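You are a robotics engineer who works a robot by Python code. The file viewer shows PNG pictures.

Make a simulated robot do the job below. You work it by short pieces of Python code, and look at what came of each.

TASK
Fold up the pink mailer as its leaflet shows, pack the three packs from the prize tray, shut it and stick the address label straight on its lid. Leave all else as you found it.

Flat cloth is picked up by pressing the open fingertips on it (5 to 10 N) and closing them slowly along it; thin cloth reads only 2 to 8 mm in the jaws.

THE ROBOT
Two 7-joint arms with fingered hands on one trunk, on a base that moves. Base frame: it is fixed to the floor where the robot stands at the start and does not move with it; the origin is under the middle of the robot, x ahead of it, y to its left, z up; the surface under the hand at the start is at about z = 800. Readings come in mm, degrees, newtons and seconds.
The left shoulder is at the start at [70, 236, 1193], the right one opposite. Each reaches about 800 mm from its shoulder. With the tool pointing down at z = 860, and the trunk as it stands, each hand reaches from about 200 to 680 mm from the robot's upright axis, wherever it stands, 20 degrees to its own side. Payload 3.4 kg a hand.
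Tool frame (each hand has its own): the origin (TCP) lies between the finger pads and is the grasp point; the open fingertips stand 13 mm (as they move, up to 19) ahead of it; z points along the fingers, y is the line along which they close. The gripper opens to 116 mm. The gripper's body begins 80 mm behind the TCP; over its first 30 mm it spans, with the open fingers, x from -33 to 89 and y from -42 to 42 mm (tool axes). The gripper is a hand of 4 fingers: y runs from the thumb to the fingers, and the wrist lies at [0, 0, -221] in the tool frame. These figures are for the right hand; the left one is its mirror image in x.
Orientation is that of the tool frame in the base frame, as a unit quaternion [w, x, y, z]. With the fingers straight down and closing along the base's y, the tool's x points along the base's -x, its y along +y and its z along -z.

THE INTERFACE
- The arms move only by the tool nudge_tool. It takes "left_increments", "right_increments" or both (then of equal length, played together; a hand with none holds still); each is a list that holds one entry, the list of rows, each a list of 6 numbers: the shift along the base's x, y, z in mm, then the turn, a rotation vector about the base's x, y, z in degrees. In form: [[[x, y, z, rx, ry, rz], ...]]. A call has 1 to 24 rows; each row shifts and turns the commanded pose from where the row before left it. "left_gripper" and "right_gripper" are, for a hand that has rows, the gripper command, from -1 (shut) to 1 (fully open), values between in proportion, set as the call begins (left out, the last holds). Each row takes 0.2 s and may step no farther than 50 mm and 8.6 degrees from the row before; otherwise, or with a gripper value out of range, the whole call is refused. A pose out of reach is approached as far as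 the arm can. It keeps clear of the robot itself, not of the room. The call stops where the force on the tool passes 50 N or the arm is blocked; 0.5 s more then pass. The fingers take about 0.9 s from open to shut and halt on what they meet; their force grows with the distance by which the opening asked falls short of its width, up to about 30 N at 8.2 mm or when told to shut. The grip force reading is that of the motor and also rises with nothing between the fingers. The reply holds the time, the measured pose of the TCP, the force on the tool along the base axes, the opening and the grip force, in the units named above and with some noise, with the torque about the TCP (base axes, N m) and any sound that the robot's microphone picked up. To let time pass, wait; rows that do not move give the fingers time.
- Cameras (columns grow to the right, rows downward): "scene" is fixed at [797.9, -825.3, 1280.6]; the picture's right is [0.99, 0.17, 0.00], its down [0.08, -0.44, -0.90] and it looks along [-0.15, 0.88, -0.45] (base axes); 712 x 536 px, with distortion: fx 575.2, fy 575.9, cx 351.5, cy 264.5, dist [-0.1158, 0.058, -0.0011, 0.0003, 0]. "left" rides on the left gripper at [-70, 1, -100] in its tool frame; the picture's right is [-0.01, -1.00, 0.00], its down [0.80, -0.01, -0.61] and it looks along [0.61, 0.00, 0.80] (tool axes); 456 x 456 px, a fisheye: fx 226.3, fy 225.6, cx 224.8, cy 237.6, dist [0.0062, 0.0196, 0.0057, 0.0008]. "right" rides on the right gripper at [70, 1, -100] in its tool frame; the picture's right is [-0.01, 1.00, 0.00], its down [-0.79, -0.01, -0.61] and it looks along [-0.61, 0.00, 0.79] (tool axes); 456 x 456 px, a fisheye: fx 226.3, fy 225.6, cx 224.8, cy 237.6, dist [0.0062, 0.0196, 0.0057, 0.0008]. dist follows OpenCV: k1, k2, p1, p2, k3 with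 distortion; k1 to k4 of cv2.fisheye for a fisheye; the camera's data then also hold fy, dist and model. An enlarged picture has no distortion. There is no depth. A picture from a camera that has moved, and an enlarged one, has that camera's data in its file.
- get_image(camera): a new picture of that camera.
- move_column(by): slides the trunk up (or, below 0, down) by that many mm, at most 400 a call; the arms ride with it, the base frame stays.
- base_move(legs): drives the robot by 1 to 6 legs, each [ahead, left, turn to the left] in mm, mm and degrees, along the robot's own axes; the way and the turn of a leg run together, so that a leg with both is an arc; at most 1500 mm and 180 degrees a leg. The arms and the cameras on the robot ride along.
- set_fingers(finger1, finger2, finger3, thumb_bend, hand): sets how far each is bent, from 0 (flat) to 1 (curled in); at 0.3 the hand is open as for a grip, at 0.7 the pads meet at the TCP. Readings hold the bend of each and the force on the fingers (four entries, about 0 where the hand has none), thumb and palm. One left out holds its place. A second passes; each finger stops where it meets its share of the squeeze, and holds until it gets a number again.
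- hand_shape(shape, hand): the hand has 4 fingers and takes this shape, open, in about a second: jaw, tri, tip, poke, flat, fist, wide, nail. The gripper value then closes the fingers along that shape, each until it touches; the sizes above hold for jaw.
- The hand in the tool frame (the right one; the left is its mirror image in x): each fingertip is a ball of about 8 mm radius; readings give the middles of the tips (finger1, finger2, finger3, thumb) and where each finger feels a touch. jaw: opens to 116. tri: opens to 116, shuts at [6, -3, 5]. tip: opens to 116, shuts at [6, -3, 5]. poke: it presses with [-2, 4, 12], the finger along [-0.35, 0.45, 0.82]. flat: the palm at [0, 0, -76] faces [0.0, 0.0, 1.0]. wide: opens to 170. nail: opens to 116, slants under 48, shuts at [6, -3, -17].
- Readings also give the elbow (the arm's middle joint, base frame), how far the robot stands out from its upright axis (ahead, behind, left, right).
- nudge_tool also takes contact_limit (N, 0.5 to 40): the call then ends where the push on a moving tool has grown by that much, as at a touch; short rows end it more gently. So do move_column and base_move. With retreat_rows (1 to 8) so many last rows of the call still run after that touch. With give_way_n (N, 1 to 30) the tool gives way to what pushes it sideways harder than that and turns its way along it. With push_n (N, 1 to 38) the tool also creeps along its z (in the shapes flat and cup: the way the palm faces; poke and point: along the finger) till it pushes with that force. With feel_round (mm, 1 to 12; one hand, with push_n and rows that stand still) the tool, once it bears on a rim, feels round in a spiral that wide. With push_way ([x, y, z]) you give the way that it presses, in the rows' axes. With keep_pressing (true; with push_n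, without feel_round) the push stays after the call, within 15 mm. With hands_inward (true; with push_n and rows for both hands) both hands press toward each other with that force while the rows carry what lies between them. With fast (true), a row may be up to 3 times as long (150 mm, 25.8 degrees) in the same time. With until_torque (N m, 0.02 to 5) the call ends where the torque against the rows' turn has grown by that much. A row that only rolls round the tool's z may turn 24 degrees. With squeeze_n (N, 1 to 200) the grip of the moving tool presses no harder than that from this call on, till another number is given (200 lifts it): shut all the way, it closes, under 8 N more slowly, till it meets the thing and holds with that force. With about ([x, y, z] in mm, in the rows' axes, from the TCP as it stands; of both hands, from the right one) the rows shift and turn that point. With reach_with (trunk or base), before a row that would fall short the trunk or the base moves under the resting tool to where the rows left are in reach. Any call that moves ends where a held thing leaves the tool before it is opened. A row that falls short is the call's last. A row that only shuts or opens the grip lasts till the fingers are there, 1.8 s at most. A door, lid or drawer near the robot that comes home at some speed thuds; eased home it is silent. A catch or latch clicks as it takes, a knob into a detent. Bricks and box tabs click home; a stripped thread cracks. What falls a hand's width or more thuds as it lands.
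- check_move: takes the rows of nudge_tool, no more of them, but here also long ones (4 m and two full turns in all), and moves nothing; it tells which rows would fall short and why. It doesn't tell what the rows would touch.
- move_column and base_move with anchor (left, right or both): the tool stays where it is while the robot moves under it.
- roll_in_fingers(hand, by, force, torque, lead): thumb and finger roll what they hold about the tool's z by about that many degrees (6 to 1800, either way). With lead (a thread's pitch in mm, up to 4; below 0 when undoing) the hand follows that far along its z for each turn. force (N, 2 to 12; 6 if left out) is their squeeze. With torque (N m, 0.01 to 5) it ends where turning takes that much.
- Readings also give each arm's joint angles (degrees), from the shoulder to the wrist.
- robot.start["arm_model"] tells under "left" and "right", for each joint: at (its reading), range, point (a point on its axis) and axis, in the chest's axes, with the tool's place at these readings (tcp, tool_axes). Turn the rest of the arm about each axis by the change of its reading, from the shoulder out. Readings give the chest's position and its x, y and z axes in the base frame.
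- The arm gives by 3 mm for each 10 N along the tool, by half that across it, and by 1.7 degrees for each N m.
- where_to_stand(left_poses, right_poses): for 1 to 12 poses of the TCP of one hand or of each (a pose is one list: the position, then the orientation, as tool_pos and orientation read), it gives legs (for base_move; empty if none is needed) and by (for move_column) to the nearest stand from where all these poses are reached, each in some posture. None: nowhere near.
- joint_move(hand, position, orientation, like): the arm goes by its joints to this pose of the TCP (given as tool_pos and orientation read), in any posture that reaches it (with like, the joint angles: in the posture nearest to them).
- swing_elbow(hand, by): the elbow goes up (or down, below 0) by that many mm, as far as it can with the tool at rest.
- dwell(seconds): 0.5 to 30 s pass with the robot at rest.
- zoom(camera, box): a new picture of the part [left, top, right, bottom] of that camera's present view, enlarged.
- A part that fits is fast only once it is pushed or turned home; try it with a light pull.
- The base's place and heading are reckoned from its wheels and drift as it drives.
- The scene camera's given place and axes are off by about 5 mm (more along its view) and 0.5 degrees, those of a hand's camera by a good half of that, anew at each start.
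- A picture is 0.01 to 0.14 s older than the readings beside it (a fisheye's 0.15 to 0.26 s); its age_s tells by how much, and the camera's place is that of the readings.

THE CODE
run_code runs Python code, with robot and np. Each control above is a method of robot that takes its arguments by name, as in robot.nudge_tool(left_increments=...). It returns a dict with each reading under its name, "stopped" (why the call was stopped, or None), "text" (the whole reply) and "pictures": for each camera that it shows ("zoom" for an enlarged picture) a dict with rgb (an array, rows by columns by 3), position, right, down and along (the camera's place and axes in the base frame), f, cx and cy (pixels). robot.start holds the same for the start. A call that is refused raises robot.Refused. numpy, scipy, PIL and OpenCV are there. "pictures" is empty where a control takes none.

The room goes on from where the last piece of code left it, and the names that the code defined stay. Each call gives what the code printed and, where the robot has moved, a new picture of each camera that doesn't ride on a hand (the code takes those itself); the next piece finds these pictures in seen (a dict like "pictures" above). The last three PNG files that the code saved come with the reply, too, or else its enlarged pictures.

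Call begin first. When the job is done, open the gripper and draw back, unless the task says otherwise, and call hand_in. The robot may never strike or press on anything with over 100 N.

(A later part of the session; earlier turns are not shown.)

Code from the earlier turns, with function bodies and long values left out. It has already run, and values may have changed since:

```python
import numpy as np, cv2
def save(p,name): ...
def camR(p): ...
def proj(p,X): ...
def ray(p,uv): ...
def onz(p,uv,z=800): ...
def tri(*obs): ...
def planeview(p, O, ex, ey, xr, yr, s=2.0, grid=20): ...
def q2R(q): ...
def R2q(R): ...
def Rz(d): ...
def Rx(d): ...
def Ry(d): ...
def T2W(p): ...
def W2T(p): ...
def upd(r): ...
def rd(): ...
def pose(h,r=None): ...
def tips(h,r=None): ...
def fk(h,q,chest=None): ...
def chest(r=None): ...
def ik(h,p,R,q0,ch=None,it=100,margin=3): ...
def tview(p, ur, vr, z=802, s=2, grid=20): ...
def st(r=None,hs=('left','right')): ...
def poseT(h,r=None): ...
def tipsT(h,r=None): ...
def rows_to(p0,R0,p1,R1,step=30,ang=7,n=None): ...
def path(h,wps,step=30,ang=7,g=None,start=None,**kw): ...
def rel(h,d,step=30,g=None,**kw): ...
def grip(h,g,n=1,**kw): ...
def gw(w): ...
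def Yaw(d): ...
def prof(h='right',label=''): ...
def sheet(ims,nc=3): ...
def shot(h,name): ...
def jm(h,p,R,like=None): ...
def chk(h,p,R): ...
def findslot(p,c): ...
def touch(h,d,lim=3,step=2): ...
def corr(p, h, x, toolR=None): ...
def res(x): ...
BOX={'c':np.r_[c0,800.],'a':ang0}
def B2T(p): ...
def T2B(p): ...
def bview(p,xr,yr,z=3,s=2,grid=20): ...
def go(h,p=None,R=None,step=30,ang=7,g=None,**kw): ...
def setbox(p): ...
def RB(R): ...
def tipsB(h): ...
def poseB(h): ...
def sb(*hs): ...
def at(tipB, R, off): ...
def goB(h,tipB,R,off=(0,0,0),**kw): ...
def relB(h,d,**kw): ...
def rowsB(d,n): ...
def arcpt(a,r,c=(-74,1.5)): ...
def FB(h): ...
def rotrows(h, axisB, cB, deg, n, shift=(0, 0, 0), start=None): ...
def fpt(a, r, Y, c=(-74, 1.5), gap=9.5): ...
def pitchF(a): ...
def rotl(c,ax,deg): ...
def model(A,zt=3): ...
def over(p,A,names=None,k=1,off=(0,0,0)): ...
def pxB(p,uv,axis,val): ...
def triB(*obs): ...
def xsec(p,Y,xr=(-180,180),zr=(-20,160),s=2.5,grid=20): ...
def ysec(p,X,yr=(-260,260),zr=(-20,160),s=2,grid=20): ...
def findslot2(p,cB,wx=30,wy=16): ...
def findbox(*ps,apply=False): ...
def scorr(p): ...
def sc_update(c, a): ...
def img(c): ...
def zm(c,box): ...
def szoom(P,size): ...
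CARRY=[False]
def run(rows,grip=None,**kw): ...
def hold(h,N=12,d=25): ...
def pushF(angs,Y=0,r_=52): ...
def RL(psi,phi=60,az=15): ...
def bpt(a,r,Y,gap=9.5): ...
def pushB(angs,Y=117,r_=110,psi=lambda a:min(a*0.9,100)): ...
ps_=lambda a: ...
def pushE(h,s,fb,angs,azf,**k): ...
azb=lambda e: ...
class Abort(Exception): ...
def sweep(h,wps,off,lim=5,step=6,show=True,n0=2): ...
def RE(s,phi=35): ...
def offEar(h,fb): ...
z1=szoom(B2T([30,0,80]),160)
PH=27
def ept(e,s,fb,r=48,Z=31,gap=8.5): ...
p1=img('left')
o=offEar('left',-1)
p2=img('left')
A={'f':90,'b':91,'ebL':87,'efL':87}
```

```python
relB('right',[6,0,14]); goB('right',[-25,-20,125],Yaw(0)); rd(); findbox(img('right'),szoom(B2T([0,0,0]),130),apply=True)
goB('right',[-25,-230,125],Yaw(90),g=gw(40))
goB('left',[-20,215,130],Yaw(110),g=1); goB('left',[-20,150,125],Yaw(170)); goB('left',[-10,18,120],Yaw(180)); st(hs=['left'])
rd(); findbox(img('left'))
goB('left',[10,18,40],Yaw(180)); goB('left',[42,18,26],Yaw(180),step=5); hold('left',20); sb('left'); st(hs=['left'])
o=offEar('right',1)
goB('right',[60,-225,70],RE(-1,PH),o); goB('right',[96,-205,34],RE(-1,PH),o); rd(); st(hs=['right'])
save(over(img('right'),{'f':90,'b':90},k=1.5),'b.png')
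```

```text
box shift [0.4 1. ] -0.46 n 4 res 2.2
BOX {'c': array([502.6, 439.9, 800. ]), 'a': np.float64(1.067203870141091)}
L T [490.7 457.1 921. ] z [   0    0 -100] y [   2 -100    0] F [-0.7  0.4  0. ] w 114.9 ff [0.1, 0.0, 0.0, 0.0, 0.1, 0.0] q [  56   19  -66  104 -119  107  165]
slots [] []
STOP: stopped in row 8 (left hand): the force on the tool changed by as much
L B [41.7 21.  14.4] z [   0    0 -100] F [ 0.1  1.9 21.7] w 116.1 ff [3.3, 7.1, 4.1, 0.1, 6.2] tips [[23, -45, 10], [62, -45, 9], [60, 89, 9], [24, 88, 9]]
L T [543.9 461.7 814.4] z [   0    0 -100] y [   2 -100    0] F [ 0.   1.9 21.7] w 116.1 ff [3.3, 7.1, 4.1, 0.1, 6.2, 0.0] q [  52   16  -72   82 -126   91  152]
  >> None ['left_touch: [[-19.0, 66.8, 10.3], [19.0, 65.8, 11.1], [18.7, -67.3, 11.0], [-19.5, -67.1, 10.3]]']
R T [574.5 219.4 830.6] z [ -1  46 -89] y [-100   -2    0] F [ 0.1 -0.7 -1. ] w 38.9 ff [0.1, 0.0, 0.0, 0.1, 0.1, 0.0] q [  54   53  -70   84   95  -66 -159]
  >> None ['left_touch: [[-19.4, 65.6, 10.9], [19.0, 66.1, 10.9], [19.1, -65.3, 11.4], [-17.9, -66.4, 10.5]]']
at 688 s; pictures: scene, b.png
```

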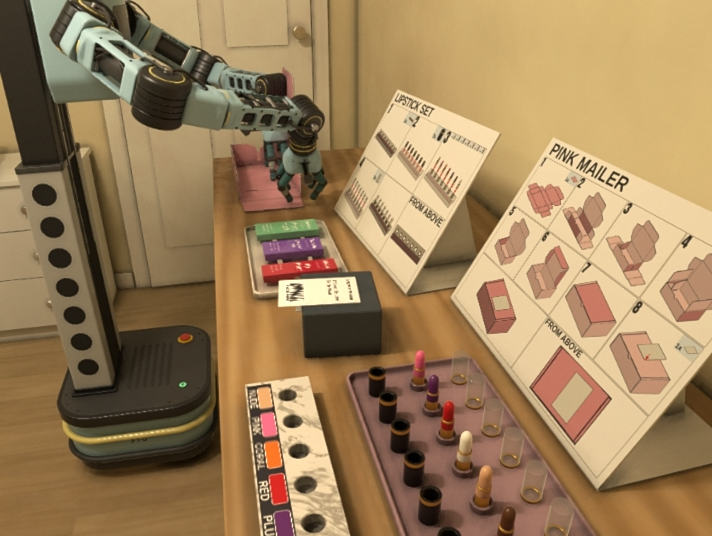

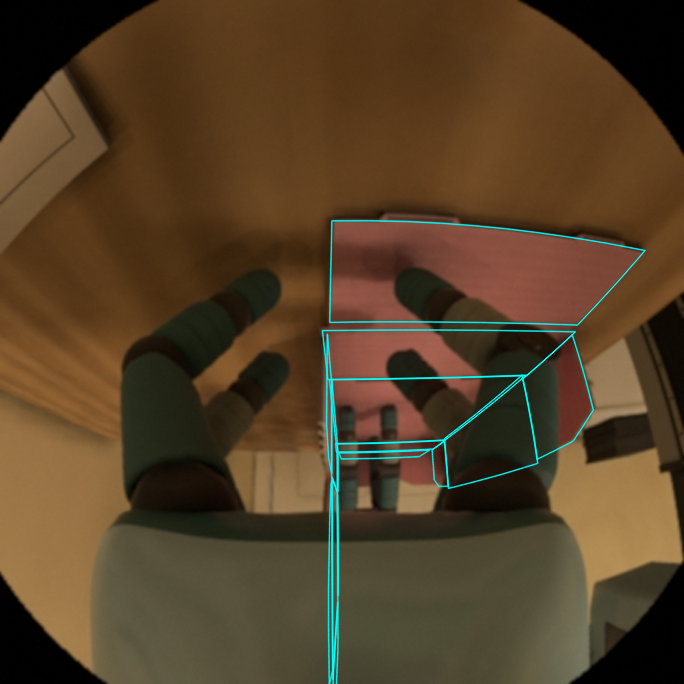

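```python
goB('right',[94,-166,33],RE(-1,PH),o,step=8)
sweep('right',[(e,ept(e,-1,1,r=54,Z=33),RE(-1,PH)) for e in (0,10,20,30,40,55)],o,lim=4)
sweep('right',[(e,ept(e,-1,1,r=52,Z=34),RE(-1,PH)) for e in (70,85,100,111,121,100,80)],o,lim=4)
relB('right',[0,-45,35])
relB('left',[-3,0,14]); goB('left',[-42,18,27],Yaw(178),step=8); hold('left',20); sb('left')
o=offEar('right',-1)
goB('right',[-60,-215,60],RE(-1,PH),o); goB('right',[-96,-205,34],RE(-1,PH),o); goB('right',[-94,-166,33],RE(-1,PH),o,step=8)
sweep('right',[(e,ept(e,-1,-1,r=54,Z=33),RE(-1,PH)) for e in (0,10,20,30,40,55)],o,lim=4)
sweep('right',[(e,ept(e,-1,-1,r=52,Z=34),RE(-1,PH)) for e in (70,85,100,111,121,100,80)],o,lim=4)
relB('right',[0,-45,35])
relB('left',[6,0,14]); goB('left',[-15,18,125],Yaw(175)); goB('right',[-10,-200,120],Yaw(90)); rd()
A={'f':90,'b':91,'ebL':87,'efL':87,'ebR':87,'efR':87}
pR=img('right'); pL=img('left'); findbox(pR,pL)
save(np.hstack([over(pL,A,k=1.5),over(pR,A,k=1.5)]),'b.png')
save(bview(pL,(-100,100),(-160,160),z=60,s=3),'a.png')
```

```text
0 F [0.4 0.2 0.1] at [  84.  -165.2   33.5] ff [0.0, 0.1, 0.2, 0.0, 0.0] 
10 F [ 1.5 -0.4  0.6] at [  72.5 -166.2   32.7] ff [0.0, 0.0, 0.7, 0.0, 0.1] 
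20 F [ 0.5 -0.2 -0.3] at [  62.2 -166.5   33.1] ff [0.0, 0.0, 0.9, 0.1, 0.1] 
30 F [ 0.7 -0.6  0.2] at [  55.7 -163.9   33.8] ff [0.1, 0.0, 1.0, 0.0, 0.0] 
40 F [1.2 0.1 1. ] at [  45.3 -159.5   31.2] ff [0.0, 0.0, 0.9, 0.1, 0.0] 
55 F [ 0.  -0.4 -0.2] at [  35.2 -149.4   33.2] ff [0.1, 0.0, 0.8, 0.0, 0.0] 
70 F [ 0.2 -0.6  0.6] at [  28.2 -137.4   34.2] ff [0.0, 0.1, 0.7, 0.0, 0.0] 
85 F [ 0.8 -1.1  1.2] at [  22.6 -124.9   36.3] ff [0.1, 0.0, 0.8, 0.0, 0.1] 
100 F [ 0.2 -0.3  0.5] at [  22.8 -110.5   31.1] ff [0.0, 0.1, 0.6, 0.0, 0.1] 
111 F [ 0.2 -1.2  0.6] at [  21.3 -102.5   35.5] ff [0.0, 0.0, 0.6, 0.0, 0.0] 
121 F [-0.8  0.  -0.4] at [ 24.5 -91.1  31.9] ff [0.0, 0.1, 0.7, 0.1, 0.0] 
100 F [-0.7 -0.8  0. ] at [  20.5 -111.3   34.8] ff [0.0, 0.0, 0.4, 0.0, 0.0] 
80 F [ 0.9 -0.9  0. ] at [  25.8 -129.7   34.2] ff [0.0, 0.0, 0.0, 0.0, 0.0] 
STOP: stopped in row 9 (left hand): the force on the tool changed by as much
L B [-42.8  18.   13.2] z [   1    0 -100] F [-0.8  1.  19.8] w 116.1 ff [6.4, 4.9, 4.0, 0.1, 5.5] tips [[-64, -49, 9], [-25, -50, 9], [-21, 85, 10], [-59, 85, 9]]
0 F [ 0.1  0.6 -1. ] at [ -83.5 -166.1   32.8] ff [0.1, 0.1, 0.0, 0.0, 0.0] 
10 F [-0.7  0.5 -0.3] at [ -73.3 -166.1   33. ] ff [0.0, 0.7, 0.0, 0.1, 0.0] 
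20 F [-1.2  0.2  0.1] at [ -63.9 -165.    33.8] ff [0.0, 0.8, 0.0, 0.0, 0.0] 
30 F [-0.8  0.7 -1.1] at [ -54.9 -164.    33.3] ff [0.0, 0.8, 0.0, 0.0, 0.0] 
40 F [-0.4 -0.4  0.5] at [ -45.3 -159.4   32.9] ff [0.1, 0.8, 0.1, 0.0, 0.0] 
55 F [-1.5 -0.1 -0.1] at [ -32.8 -149.6   32.3] ff [0.1, 0.8, 0.0, 0.1, 0.1] 
70 F [-1.  -1.2 -1.6] at [ -29.1 -137.1   33.1] ff [0.0, 0.7, 0.0, 0.0, 0.0] 
85 F [-0.4 -0.9  0.5] at [ -22.4 -126.6   34.4] ff [0.1, 0.8, 0.1, 0.0, 0.0] 
100 F [-0.8 -1.8 -0.1] at [ -20.8 -110.1   33.6] ff [0.0, 0.7, 0.6, 0.0, 0.0] 
111 F [ 0.8 -0.7 -0.7] at [ -22.3 -102.    34.4] ff [0.0, 0.7, 0.7, 0.0, 0.0] 
121 F [-0.3 -1.6  0.4] at [-27.  -91.9  34.6] ff [0.0, 0.9, 0.9, 0.0, 0.0] 
100 F [ 0.3 -0.9  0.2] at [ -20.5 -111.4   32.2] ff [0.0, 0.3, 0.3, 0.0, 0.0] 
80 F [-0.9  0.2  0.5] at [ -22.9 -128.7   35.2] ff [0.0, 0.0, 0.0, 0.0, 0.1] 
slots [] []
at 757 s; pictures: scene, b.png, a.png
```

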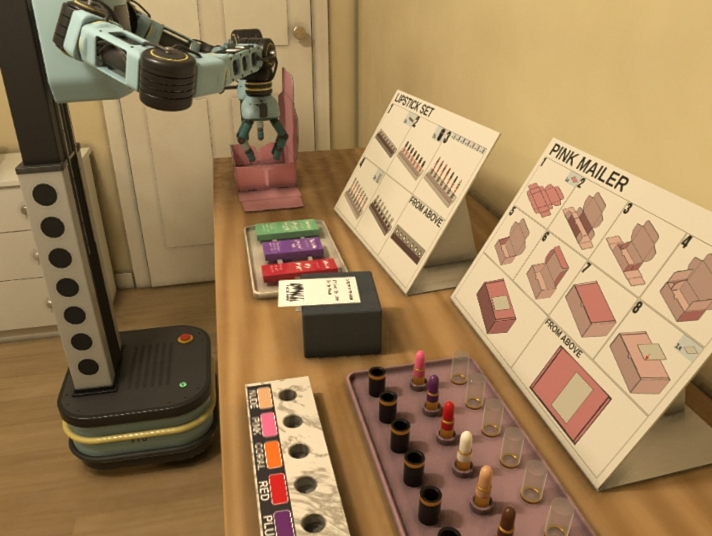

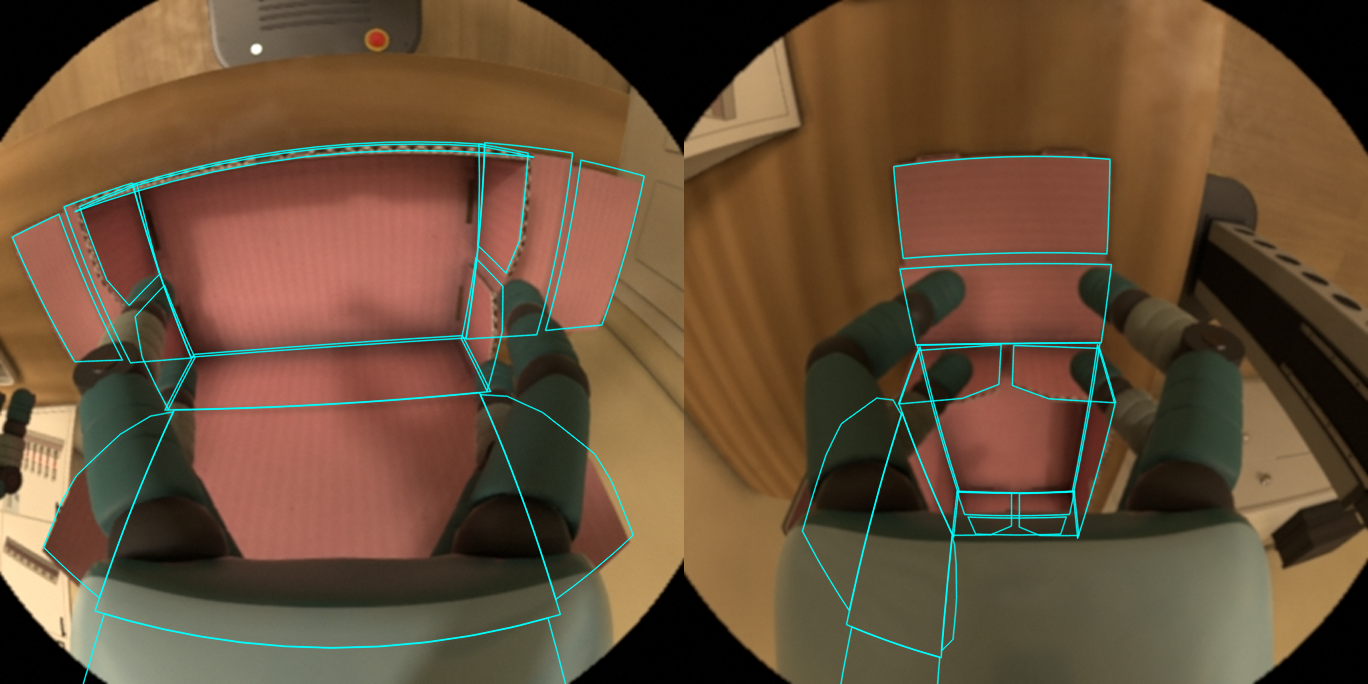

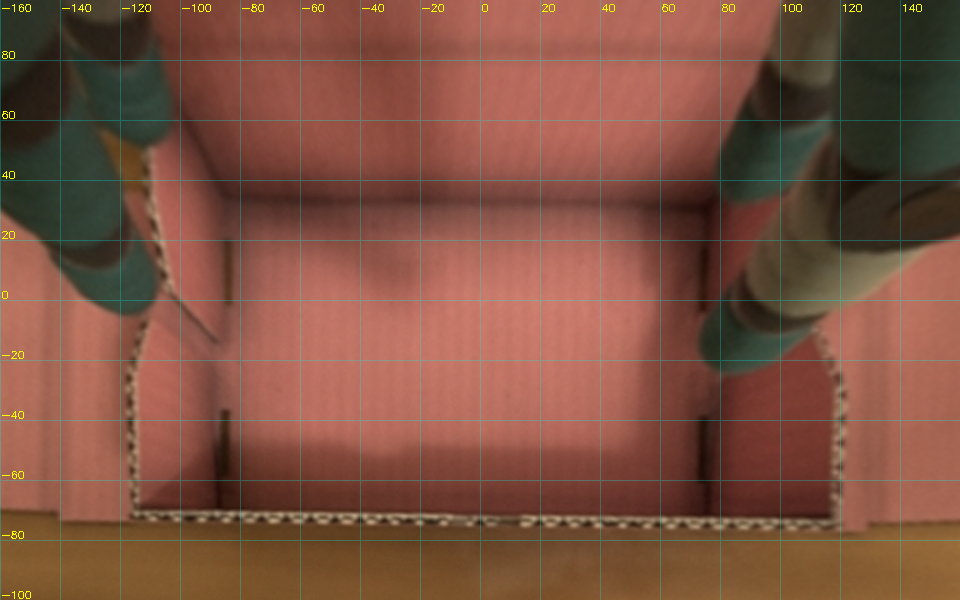

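```python
goB('left',[-20,200,150],Yaw(175),g=gw(60)); goB('left',[-8,290,110],Rx(-30)@Yaw(180)); st(hs=['left'])
goB('right',[-5,-50,120],Yaw(90),g=gw(96)); rd(); pR=img('right'); findbox(pR,img('left'))
goB('right',[-4,-50,27],Yaw(90)); hold('right',20); sb('right')
def RS(s,phi): return Rx(-phi*s)@Yaw(180 if s>0 else 0)
def offO(w): return np.array([0,-(w/2+8),5.])
def offI(w): return np.array([0,(w/2+8),5.])
goB('left',[-5,285,30],RS(1,52),offO(60)); goB('left',[-5,280,-13],RS(1,52),offO(60)); rd(); st(hs=['left'])
pL=img('left'); pR=img('right')
save(np.hstack([over(pL,A,k=1.5),over(pR,A,k=1.5)]),'b.png')
```

```text
L T [489.7 732.7 908.2] z [  1 -50 -87] y [  2 -87  50] F [-0.8 -0.4 -0.1] w 59.3 ff [0.0, 0.1, 0.0, 0.0, 0.0, 0.0] q [ 34  82 -48 107 -72  68 107]
slots [] []
STOP: stopped in row 8 (right hand): the force on the tool changed by as muc
R B [ -1.6 -46.9  14.5] z [   0    0 -100] F [-0.5 -2.3 21.4] w 96.3 ff [4.7, 6.9, 2.7, 0.0, 6.7] tips [[-59, -66, 10], [-58, -28, 10], [55, -28, 9], [55, -66, 9]]
L T [494.  699.7 820.7] z [  1 -78 -62] y [  2 -62  78] F [0.  0.1 0.3] w 59.3 ff [0.1, 0.0, 0.0, 0.0, 0.0, 0.1] q [ 24  68 -50  86 -53  63  78]
  >> None ['right_touch: [[19.2, 61.0, 12.3], [-18.2, 61.5, 12.1], [-18.1, -61.9, 11.7], [18.0, -58.6, 11.2]]']
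at 771 s; pictures: scene, b.png
```

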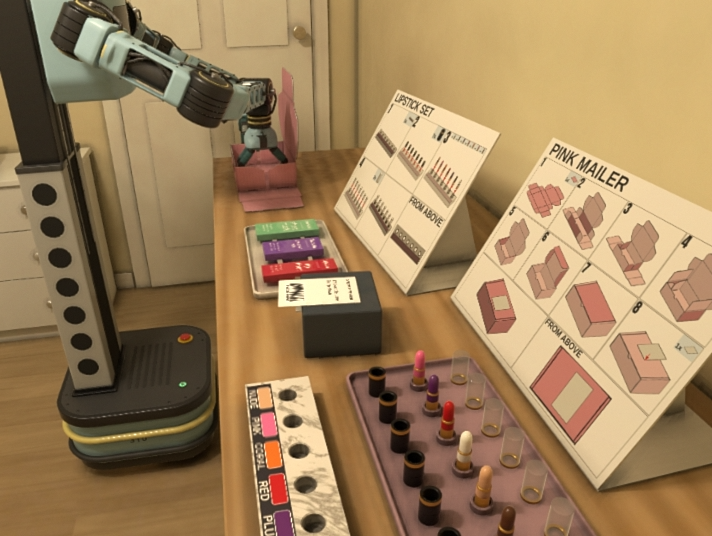

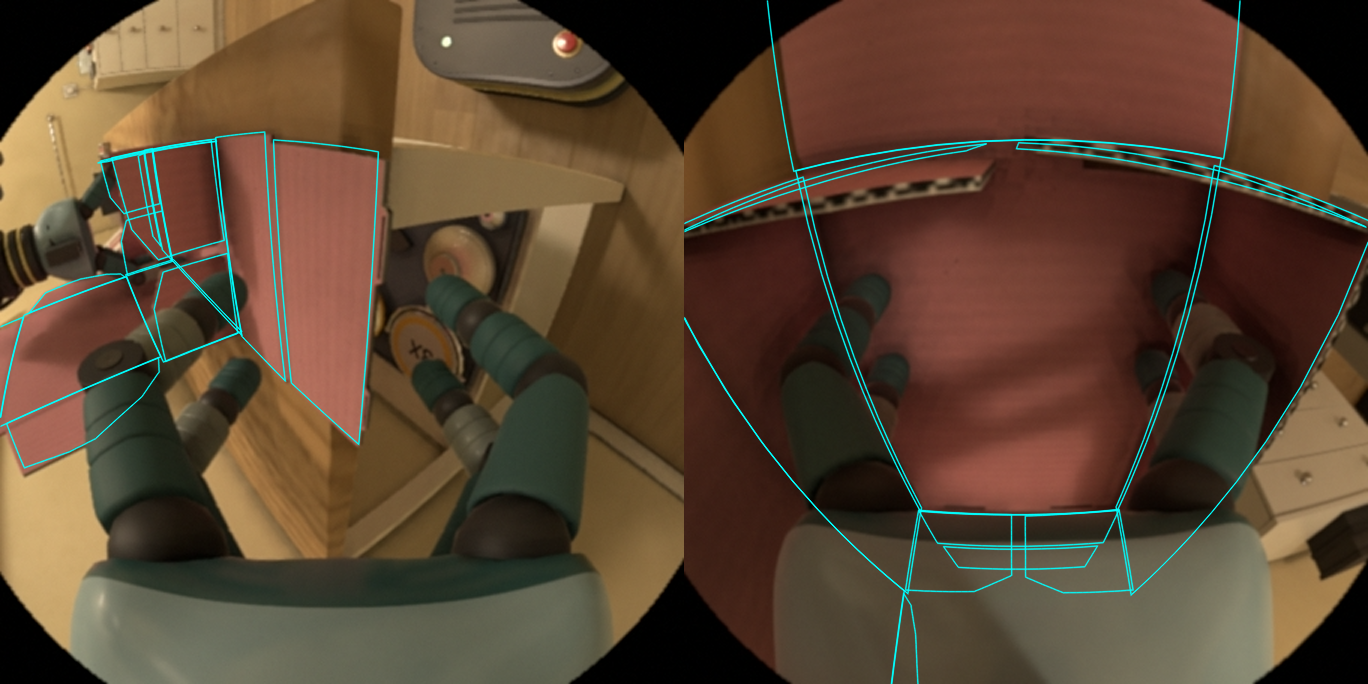

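```python
def spt(a,r,s,X=-5,gap=9.5):
    ca,sa=np.cos(np.radians(a)),np.sin(np.radians(a))
    return np.array([X,s*(115+r*ca+gap*sa),1.5+r*sa-gap*ca])
goB('left',[-5,248,-11],RS(1,52),offO(60),step=8)
sweep('left',[(a,spt(a,r_,1),RS(1,ph)) for a,r_,ph in ((5,131,52),(10,124,52),(17,115,52),(25,108,52),(35,104,52),(47,102,50),(60,102,45),(72,102,40),(84,102,35))],offO(60),lim=5)
pL=img('left'); pR=img('right'); A.update(sL=78,pL=8,iL=7)
save(np.hstack([over(pL,A,k=1.5),over(pR,A,k=1.5)]),'b.png')
save(ysec(pL,-75,(60,260),(-10,160),s=3),'a.png')
```

```text
5 F [-0.4  0.3  0.3] at [ -3.9 245.4   4.2] ff [0.1, 0.1, 0.1, 0.0, 0.4] 
10 F [-0.3  0.3 -1.1] at [ -5.3 240.2  13.2] ff [0.0, 0.1, 0.2, 0.0, 0.3] 
17 F [-0.8  1.1 -1.3] at [ -4.6 225.2  26.1] ff [0.0, 0.0, 0.4, 0.1, 0.6] 
25 F [ 0.6  0.5 -0.9] at [ -4.4 217.6  37.6] ff [0.1, 0.0, 0.4, 0.1, 0.9] 
35 F [-0.7  0.9 -1.2] at [ -4.7 207.4  53.7] ff [0.0, 0.1, 0.2, 0.0, 0.7] 
47 F [-0.7  1.6 -1.1] at [ -5.9 191.1  70.1] ff [0.0, 0.1, 0.6, 0.0, 0.7] 
60 F [-0.6  0.9 -1.1] at [ -4.5 174.5  84.5] ff [0.1, 0.0, 0.5, 0.1, 0.6] 
72 F [0.5 1.5 0. ] at [ -4.6 154.2  94.4] ff [0.0, 0.0, 0.3, 0.0, 0.7] 
84 F [-0.4  0.3 -0.1] at [ -7.2 135.9 102.1] ff [0.0, 0.0, 0.4, 0.0, 0.4]
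at 791 s; pictures: scene, b.png, a.png
```

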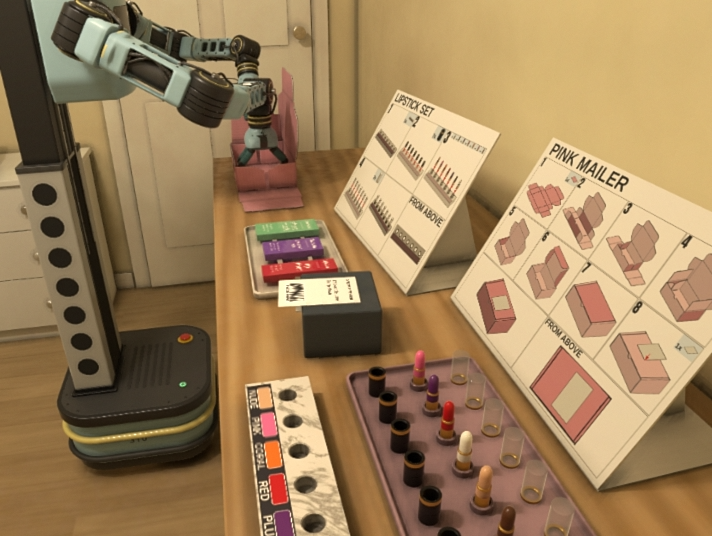

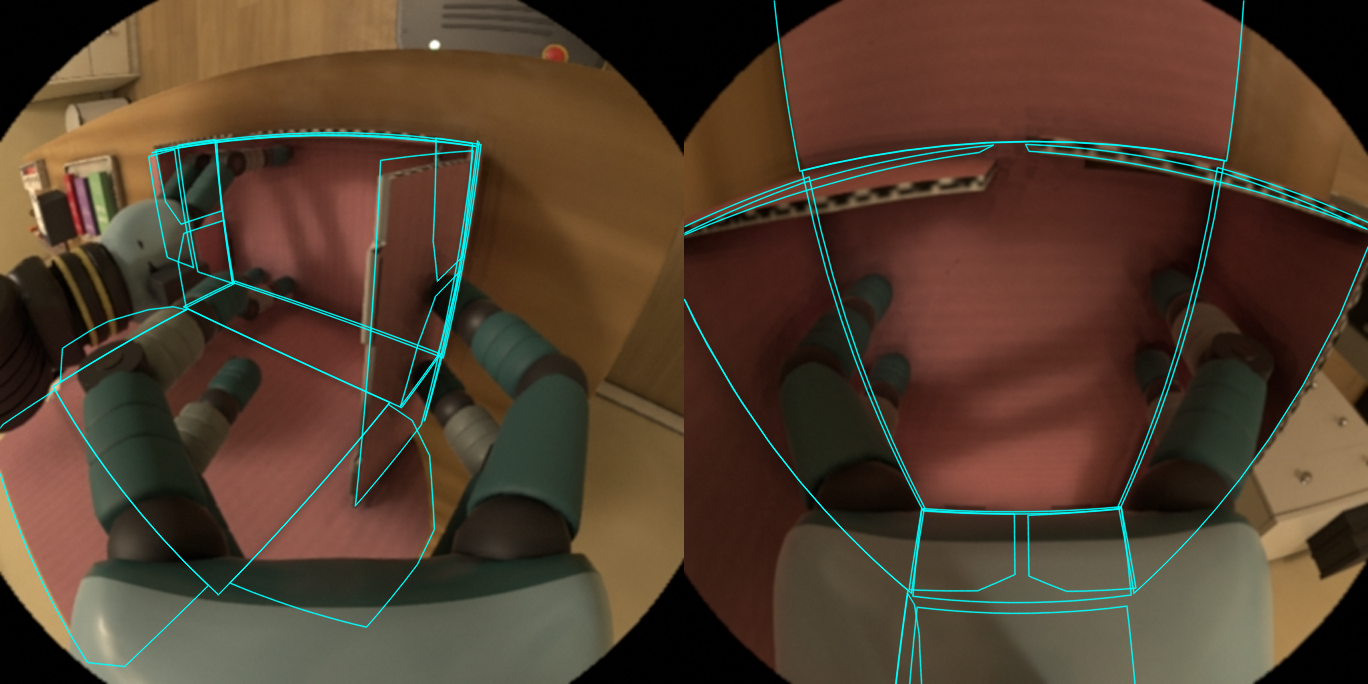

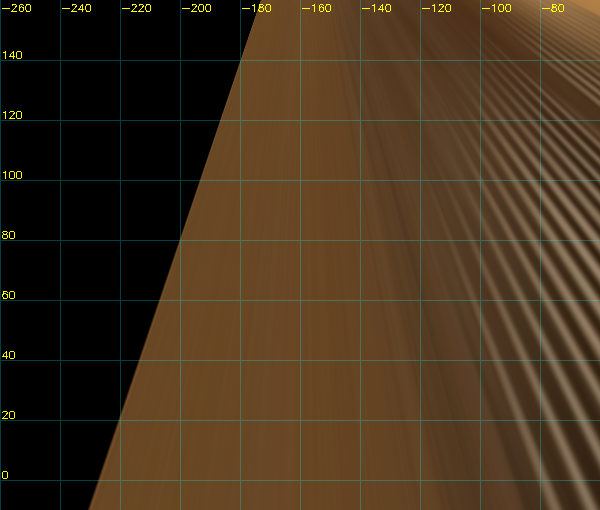

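```python
sweep('left',[(y,np.array([-5,y,102.]),RS(1,35)) for y in (124,114,105)],offO(60),lim=5)
pL=img('left'); A.update(sL=90,pL=15,iL=12); i1=over(pL,A,k=1.5)
sweep('left',[(y,np.array([-5,y,z]),RS(1,35)) for y,z in ((140,100),(180,85),(215,75))],offO(60),lim=5)
goB('left',[-20,215,170],RS(1,20),offO(60)); rd()
pL=img('left'); A.update(sL=56,pL=0,iL=0); i2=over(pL,A,k=1.5)
save(np.hstack([i1,i2]),'b.png')
relB('right',[0,0,105]); goB('right',[-20,-220,150],Yaw(45)); goB('right',[-10,-300,110],RS(-1,30),g=gw(60)); st(hs=['right'])
goB('left',[-72,100,175],Yaw(130),g=gw(40)); goB('left',[-72,0,110],Yaw(90)); rd(); pL=img('left'); findbox(pL,img('right'))
save(np.hstack([over(pL,A,k=1.5),over(img('right'),A,k=1.5)]),'a.png')
```

```text
124 F [0.3 1.3 0.2] at [ -5.8 122.9 103.6] ff [0.0, 0.1, 0.1, 0.0, 0.6] 
114 F [-0.6  2.   1.6] at [ -3.4 115.3 101.9] ff [0.1, 0.0, 1.3, 0.0, 1.4] 
105 F [1.  4.  1.1] at [ -4.1 105.  102.7] ff [0.0, 0.0, 1.5, 0.0, 2.0] 
140 F [-0.   0.4  0.8] at [ -6.  140.1  98.4] ff [0.0, 0.0, 0.2, 0.0, 0.1] 
180 F [ 0.2 -0.4 -0.1] at [ -5.  178.7  84.2] ff [0.0, 0.0, 0.0, 0.0, 0.0] 
215 F [-0.1  0.6 -0.2] at [ -5.7 214.4  77.7] ff [0.0, 0.0, 0.0, 0.0, 0.1] 
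R T [497.4 139.5 910.2] z [  0  50 -87] y [-2 87 50] F [-0.2  0.4 -0.1] w 59.1 ff [0.1, 0.0, 0.0, 0.0, 0.0, 0.0] q [ 43  79 -56 106 108 -69 -74]
slots [] []
at 818 s; pictures: scene, b.png, a.png
```

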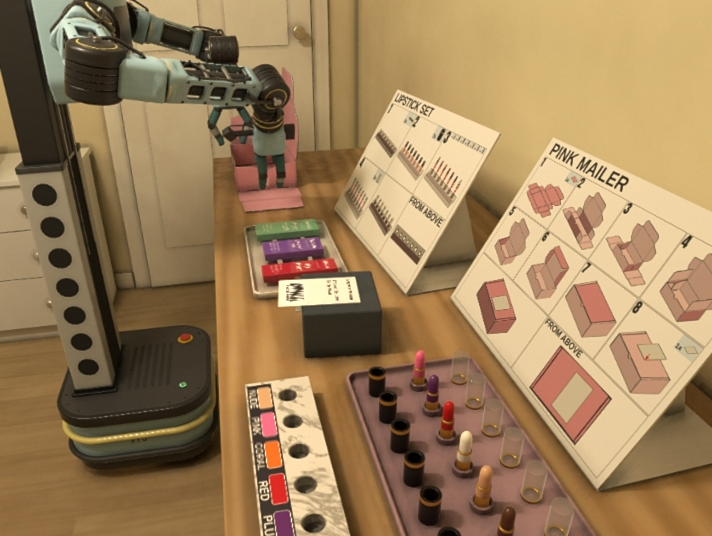

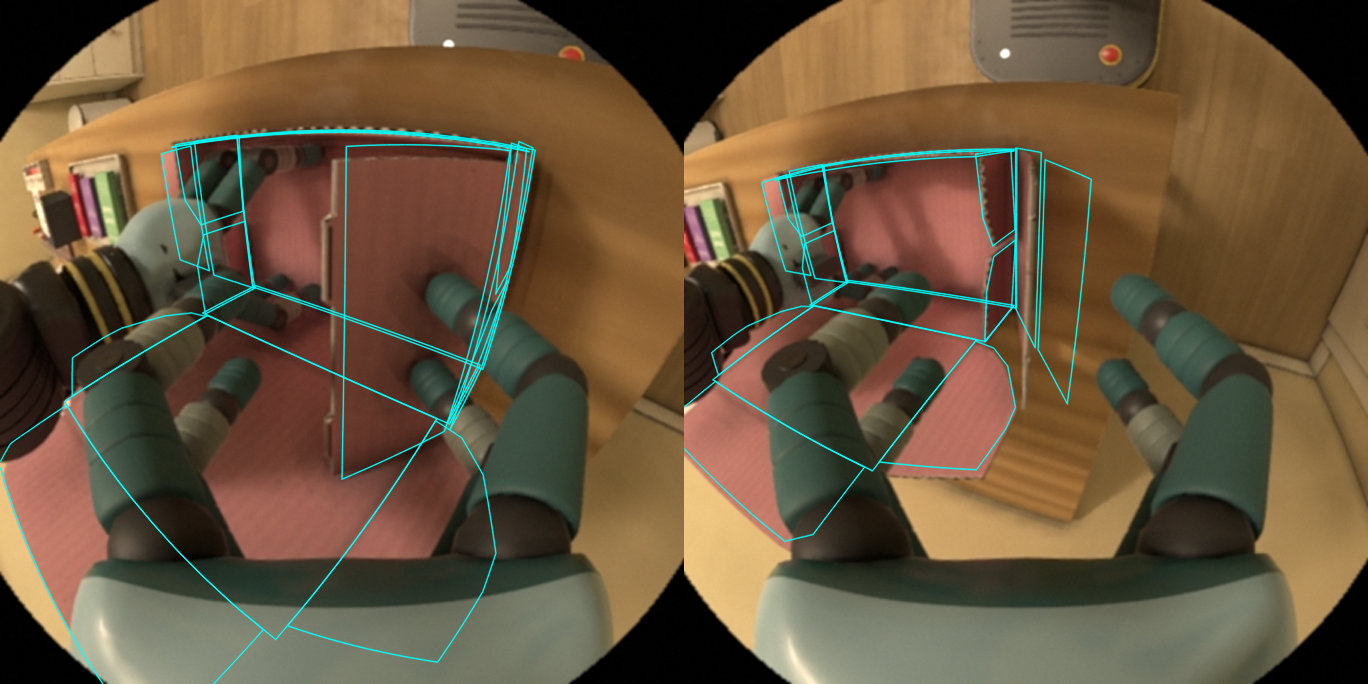

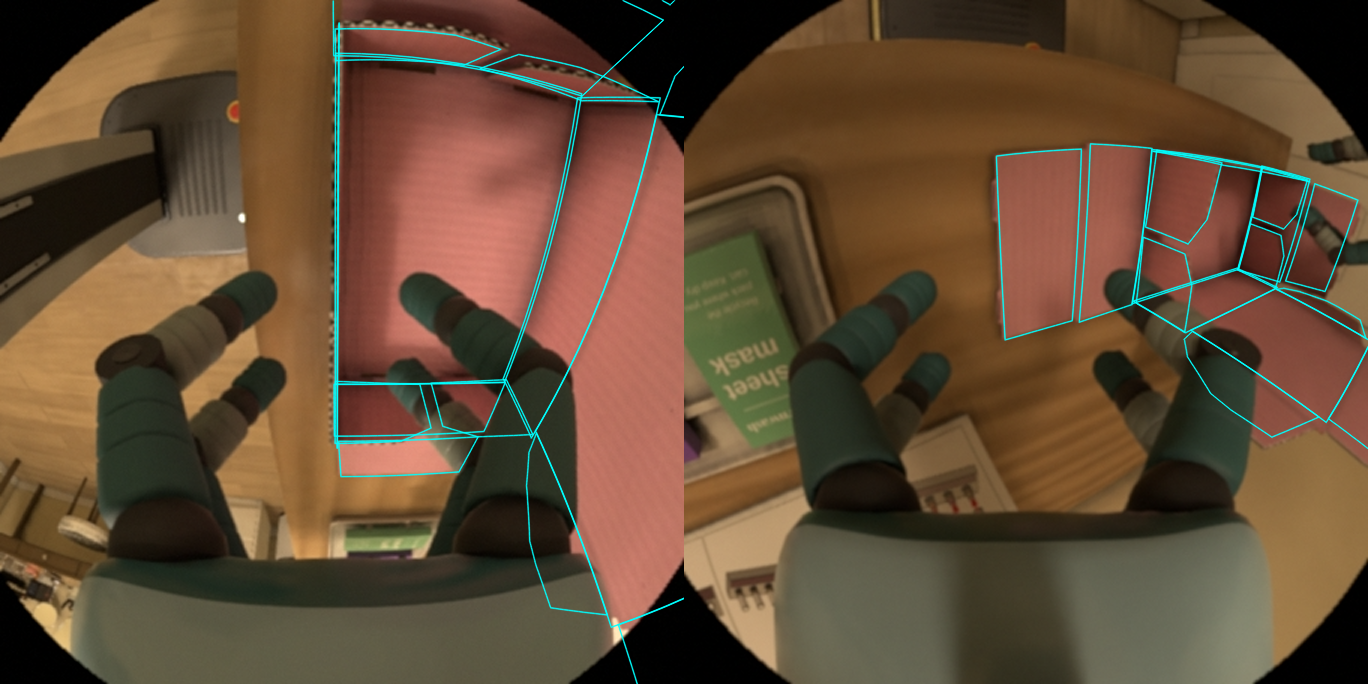

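```python
goB('left',[-75,0,46],Yaw(90)); grip('left',-1,n=4,squeeze_n=15); sb('left')
CARRY[0]=True
r=run({'left':rotrows('left',[1,0,0],[0,115,0],-7,8,shift=(0,0,1))}); sb('left')
CARRY[0]=False
goB('right',[-5,-290,40],RS(-1,52),offO(60)); goB('right',[-5,-280,13],RS(-1,52),offO(60)); rd(); sb('right')
save(img('right'),'a.png'); save(szoom(B2T([0,-150,30]),150),'b.png')
```

```text
L B [-73.6   0.3  44.5] z [   0    0 -100] F [-0.6 -0.4 -0.2] w 0.0 ff [13.8, 13.6, 14.7, 0.0, 12.8] tips [[-81, 20, 40], [-81, -19, 40], [-69, -19, 40], [-67, 19, 40]]
L B [-72.    7.7  59.5] z [  0 -12 -99] F [ 0.1  0.1 -0.6] w 0.0 ff [14.6, 13.8, 14.0, 0.0, 14.3] tips [[-80, 27, 53], [-80, -12, 58], [-67, -12, 58], [-66, 26, 53]]
R B [  -5.1 -260.9   45.3] z [  0  79 -62] F [ 0.2 -0.5  0.1] w 59.5 ff [0.0, 0.0, 0.0, 0.1, 0.0] tips [[-25, -235, 72], [14, -234, 72], [14, -280, 12], [-24, -281, 14]]
at 827 s; pictures: scene, a.png, b.png
```

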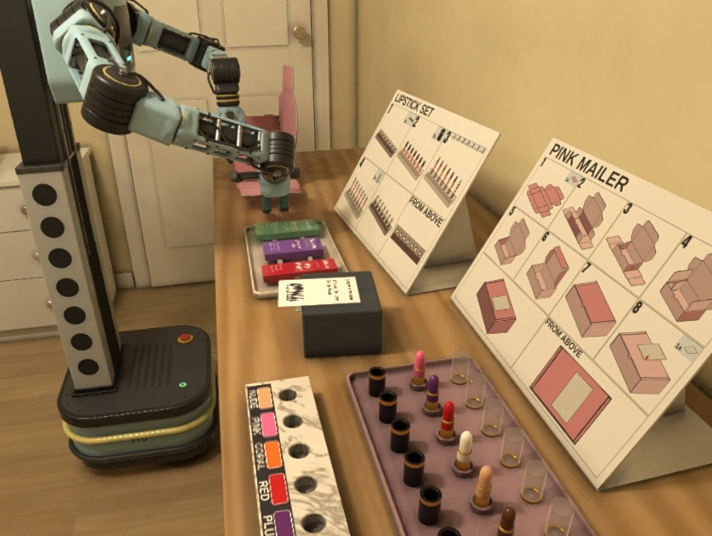

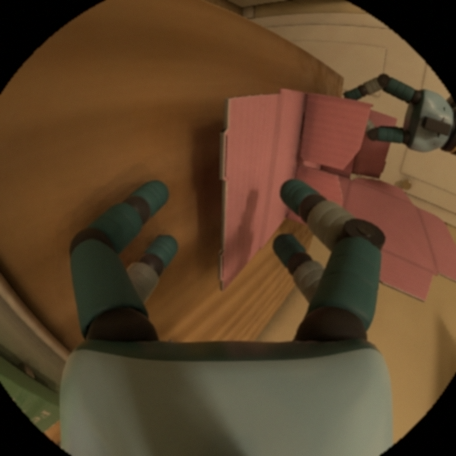

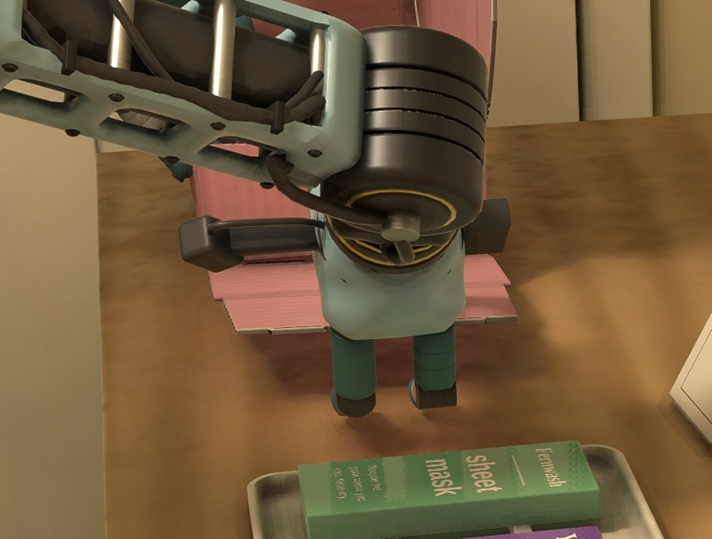

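```python
goB('right',[-5,-230,13],RS(-1,52),offO(60),step=10)
CARRY[0]=True
r=run({'left':rotrows('left',[1,0,0],[0,115,0],7,8,shift=(0,0,-1))}); sb('left')
CARRY[0]=False
grip('left',gw(40),n=4,squeeze_n=200); relB('left',[0,0,65]); goB('left',[-5,42,110],Yaw(90),g=gw(96)); rd(); pL=img('left'); findbox(pL)
goB('left',[-4,42,40],Yaw(90)); relB('left',[0,0,-12],step=4); hold('left',20); sb('left')
pR=img('right'); A.update(sL=62,pL=4,iL=4,sR=8)
save(over(pR,A,k=2),'a.png')
```

```text
L B [-74.3   1.   45.6] z [   0    0 -100] F [ 0.8 -0.5 -0.3] w 0.0 ff [12.0, 15.7, 17.2, 0.1, 10.9] tips [[-81, 20, 42], [-82, -18, 41], [-70, -18, 41], [-68, 20, 41]]
slots [(38.4, 109)] [array([ 41.4, 106.7])]
STOP: stopped in row 10 (left hand): the force on the tool changed by as muc
L B [-4.4 41.7 15.4] z [   0    0 -100] F [-0.5  2.1 20.4] w 96.3 ff [5.6, 5.6, 5.4, 0.0, 4.4] tips [[-59, 60, 11], [-60, 24, 10], [50, 22, 11], [51, 60, 11]]
at 842 s; pictures: scene, a.png
```

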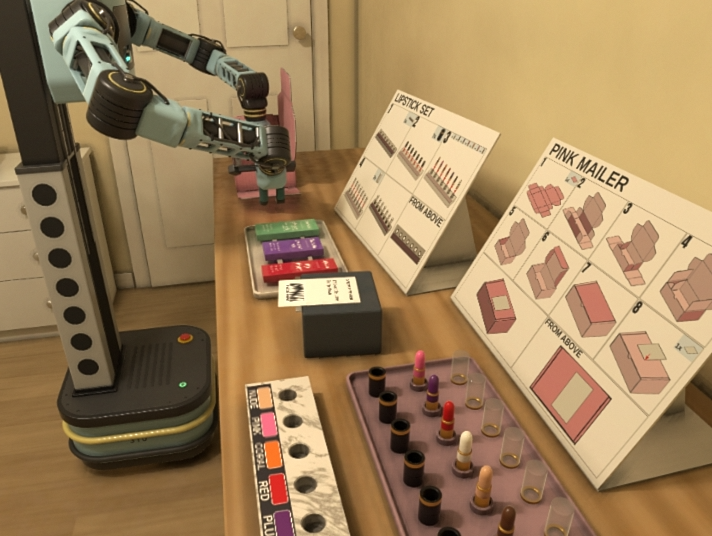

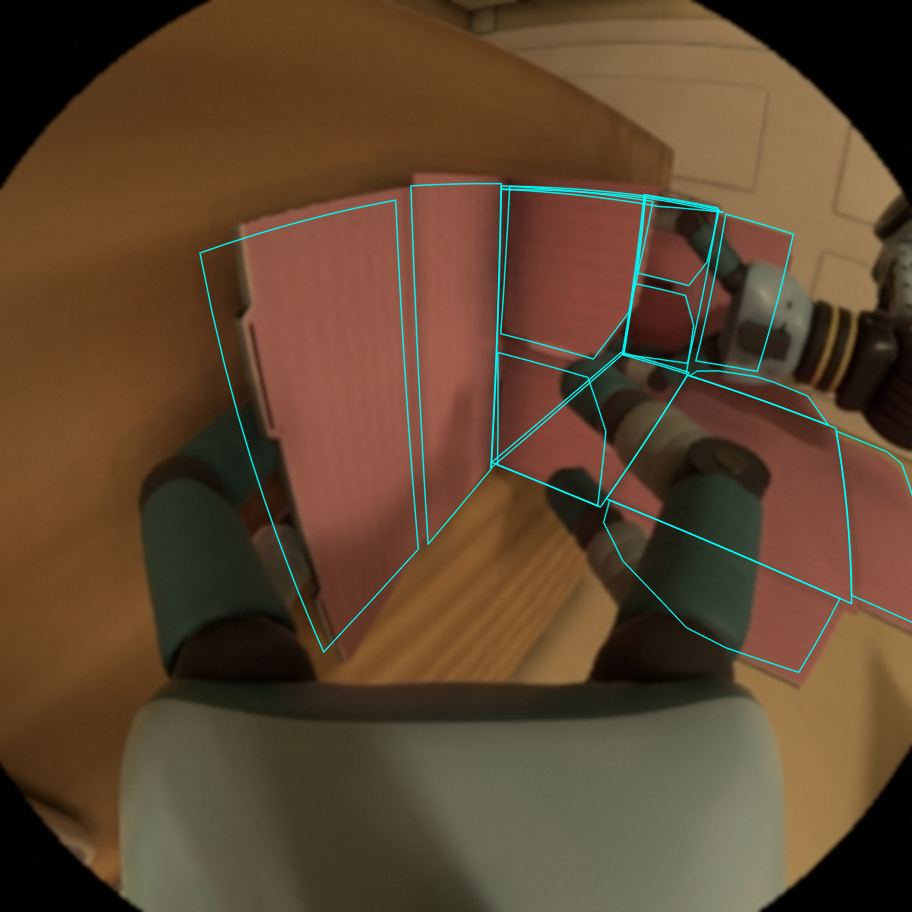

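```python
sweep('right',[(a,spt(a,r_,-1),RS(-1,ph)) for a,r_,ph in ((17,112,52),(25,108,52),(35,104,52),(47,102,50),(60,102,45),(72,102,40),(84,102,35))],offO(60),lim=5)
sweep('right',[(y,np.array([-5,-y,102.]),RS(-1,35)) for y in (124,114,105)],offO(60),lim=5.5)
pR=img('right'); A.update(sR=90,pR=15,iR=14); i1=over(pR,A,k=1.5); z1=szoom(B2T([0,-110,70]),120)
sweep('right',[(y,np.array([-5,-y,z]),RS(-1,35)) for y,z in ((140,100),(180,88),(225,85))],offO(60),lim=5)
rd(); pR=img('right'); A.update(sR=62,pR=4,iR=4); i2=over(pR,A,k=1.5)
save(np.hstack([i1,i2]),'b.png'); save(over(img('left'),A,k=1.5),'a.png')
```

```text
17 F [-1.1 -0.4 -0.8] at [  -4.6 -224.5   25.2] ff [0.1, 0.0, 0.6, 0.2, 0.2] 
25 F [ 0.5 -0.6 -0.7] at [  -4.3 -216.    38.4] ff [0.1, 0.0, 0.8, 0.1, 0.2] 
35 F [ 0.7 -0.9 -1.2] at [  -5.1 -206.6   52.9] ff [0.0, 0.0, 0.7, 0.1, 0.4] 
47 F [-0.4 -1.5 -1.2] at [  -4.7 -190.7   69.4] ff [0.0, 0.1, 1.0, 0.0, 0.3] 
60 F [ 0.  -0.9 -1.1] at [  -6.3 -175.7   84.9] ff [0.1, 0.0, 0.9, 0.1, 0.2] 
72 F [-0.4 -0.4 -0.6] at [  -4.5 -155.4   95.5] ff [0.0, 0.0, 0.8, 0.1, 0.2] 
84 F [ 0.3 -0.9 -0.9] at [  -4.6 -133.8  103.3] ff [0.0, 0.0, 0.8, 0.1, 0.1] 
124 F [-0.4 -0.6  0.1] at [  -6.2 -125.9  101.4] ff [0.0, 0.0, 1.0, 0.0, 0.0] 
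114 F [-1.2 -2.7  0. ] at [  -5.3 -114.   100.5] ff [0.0, 0.1, 1.6, 0.1, 1.2] 
105 F [-0.4 -3.4  0.8] at [  -2.4 -105.7  104.2] ff [0.0, 0.0, 2.3, 0.1, 1.0] 
140 F [-1.1 -0.3 -0.7] at [  -5.1 -138.9   98.9] ff [0.0, 0.0, 0.3, 0.1, 0.1] 
180 F [0.1 0.5 0.1] at [  -5.6 -178.7   85.9] ff [0.0, 0.0, 0.0, 0.1, 0.1] 
225 F [ 0.3 -0.1  1.1] at [  -5.2 -225.8   84.9] ff [0.1, 0.1, 0.0, 0.0, 0.0]
at 868 s; pictures: scene, b.png, a.png
```

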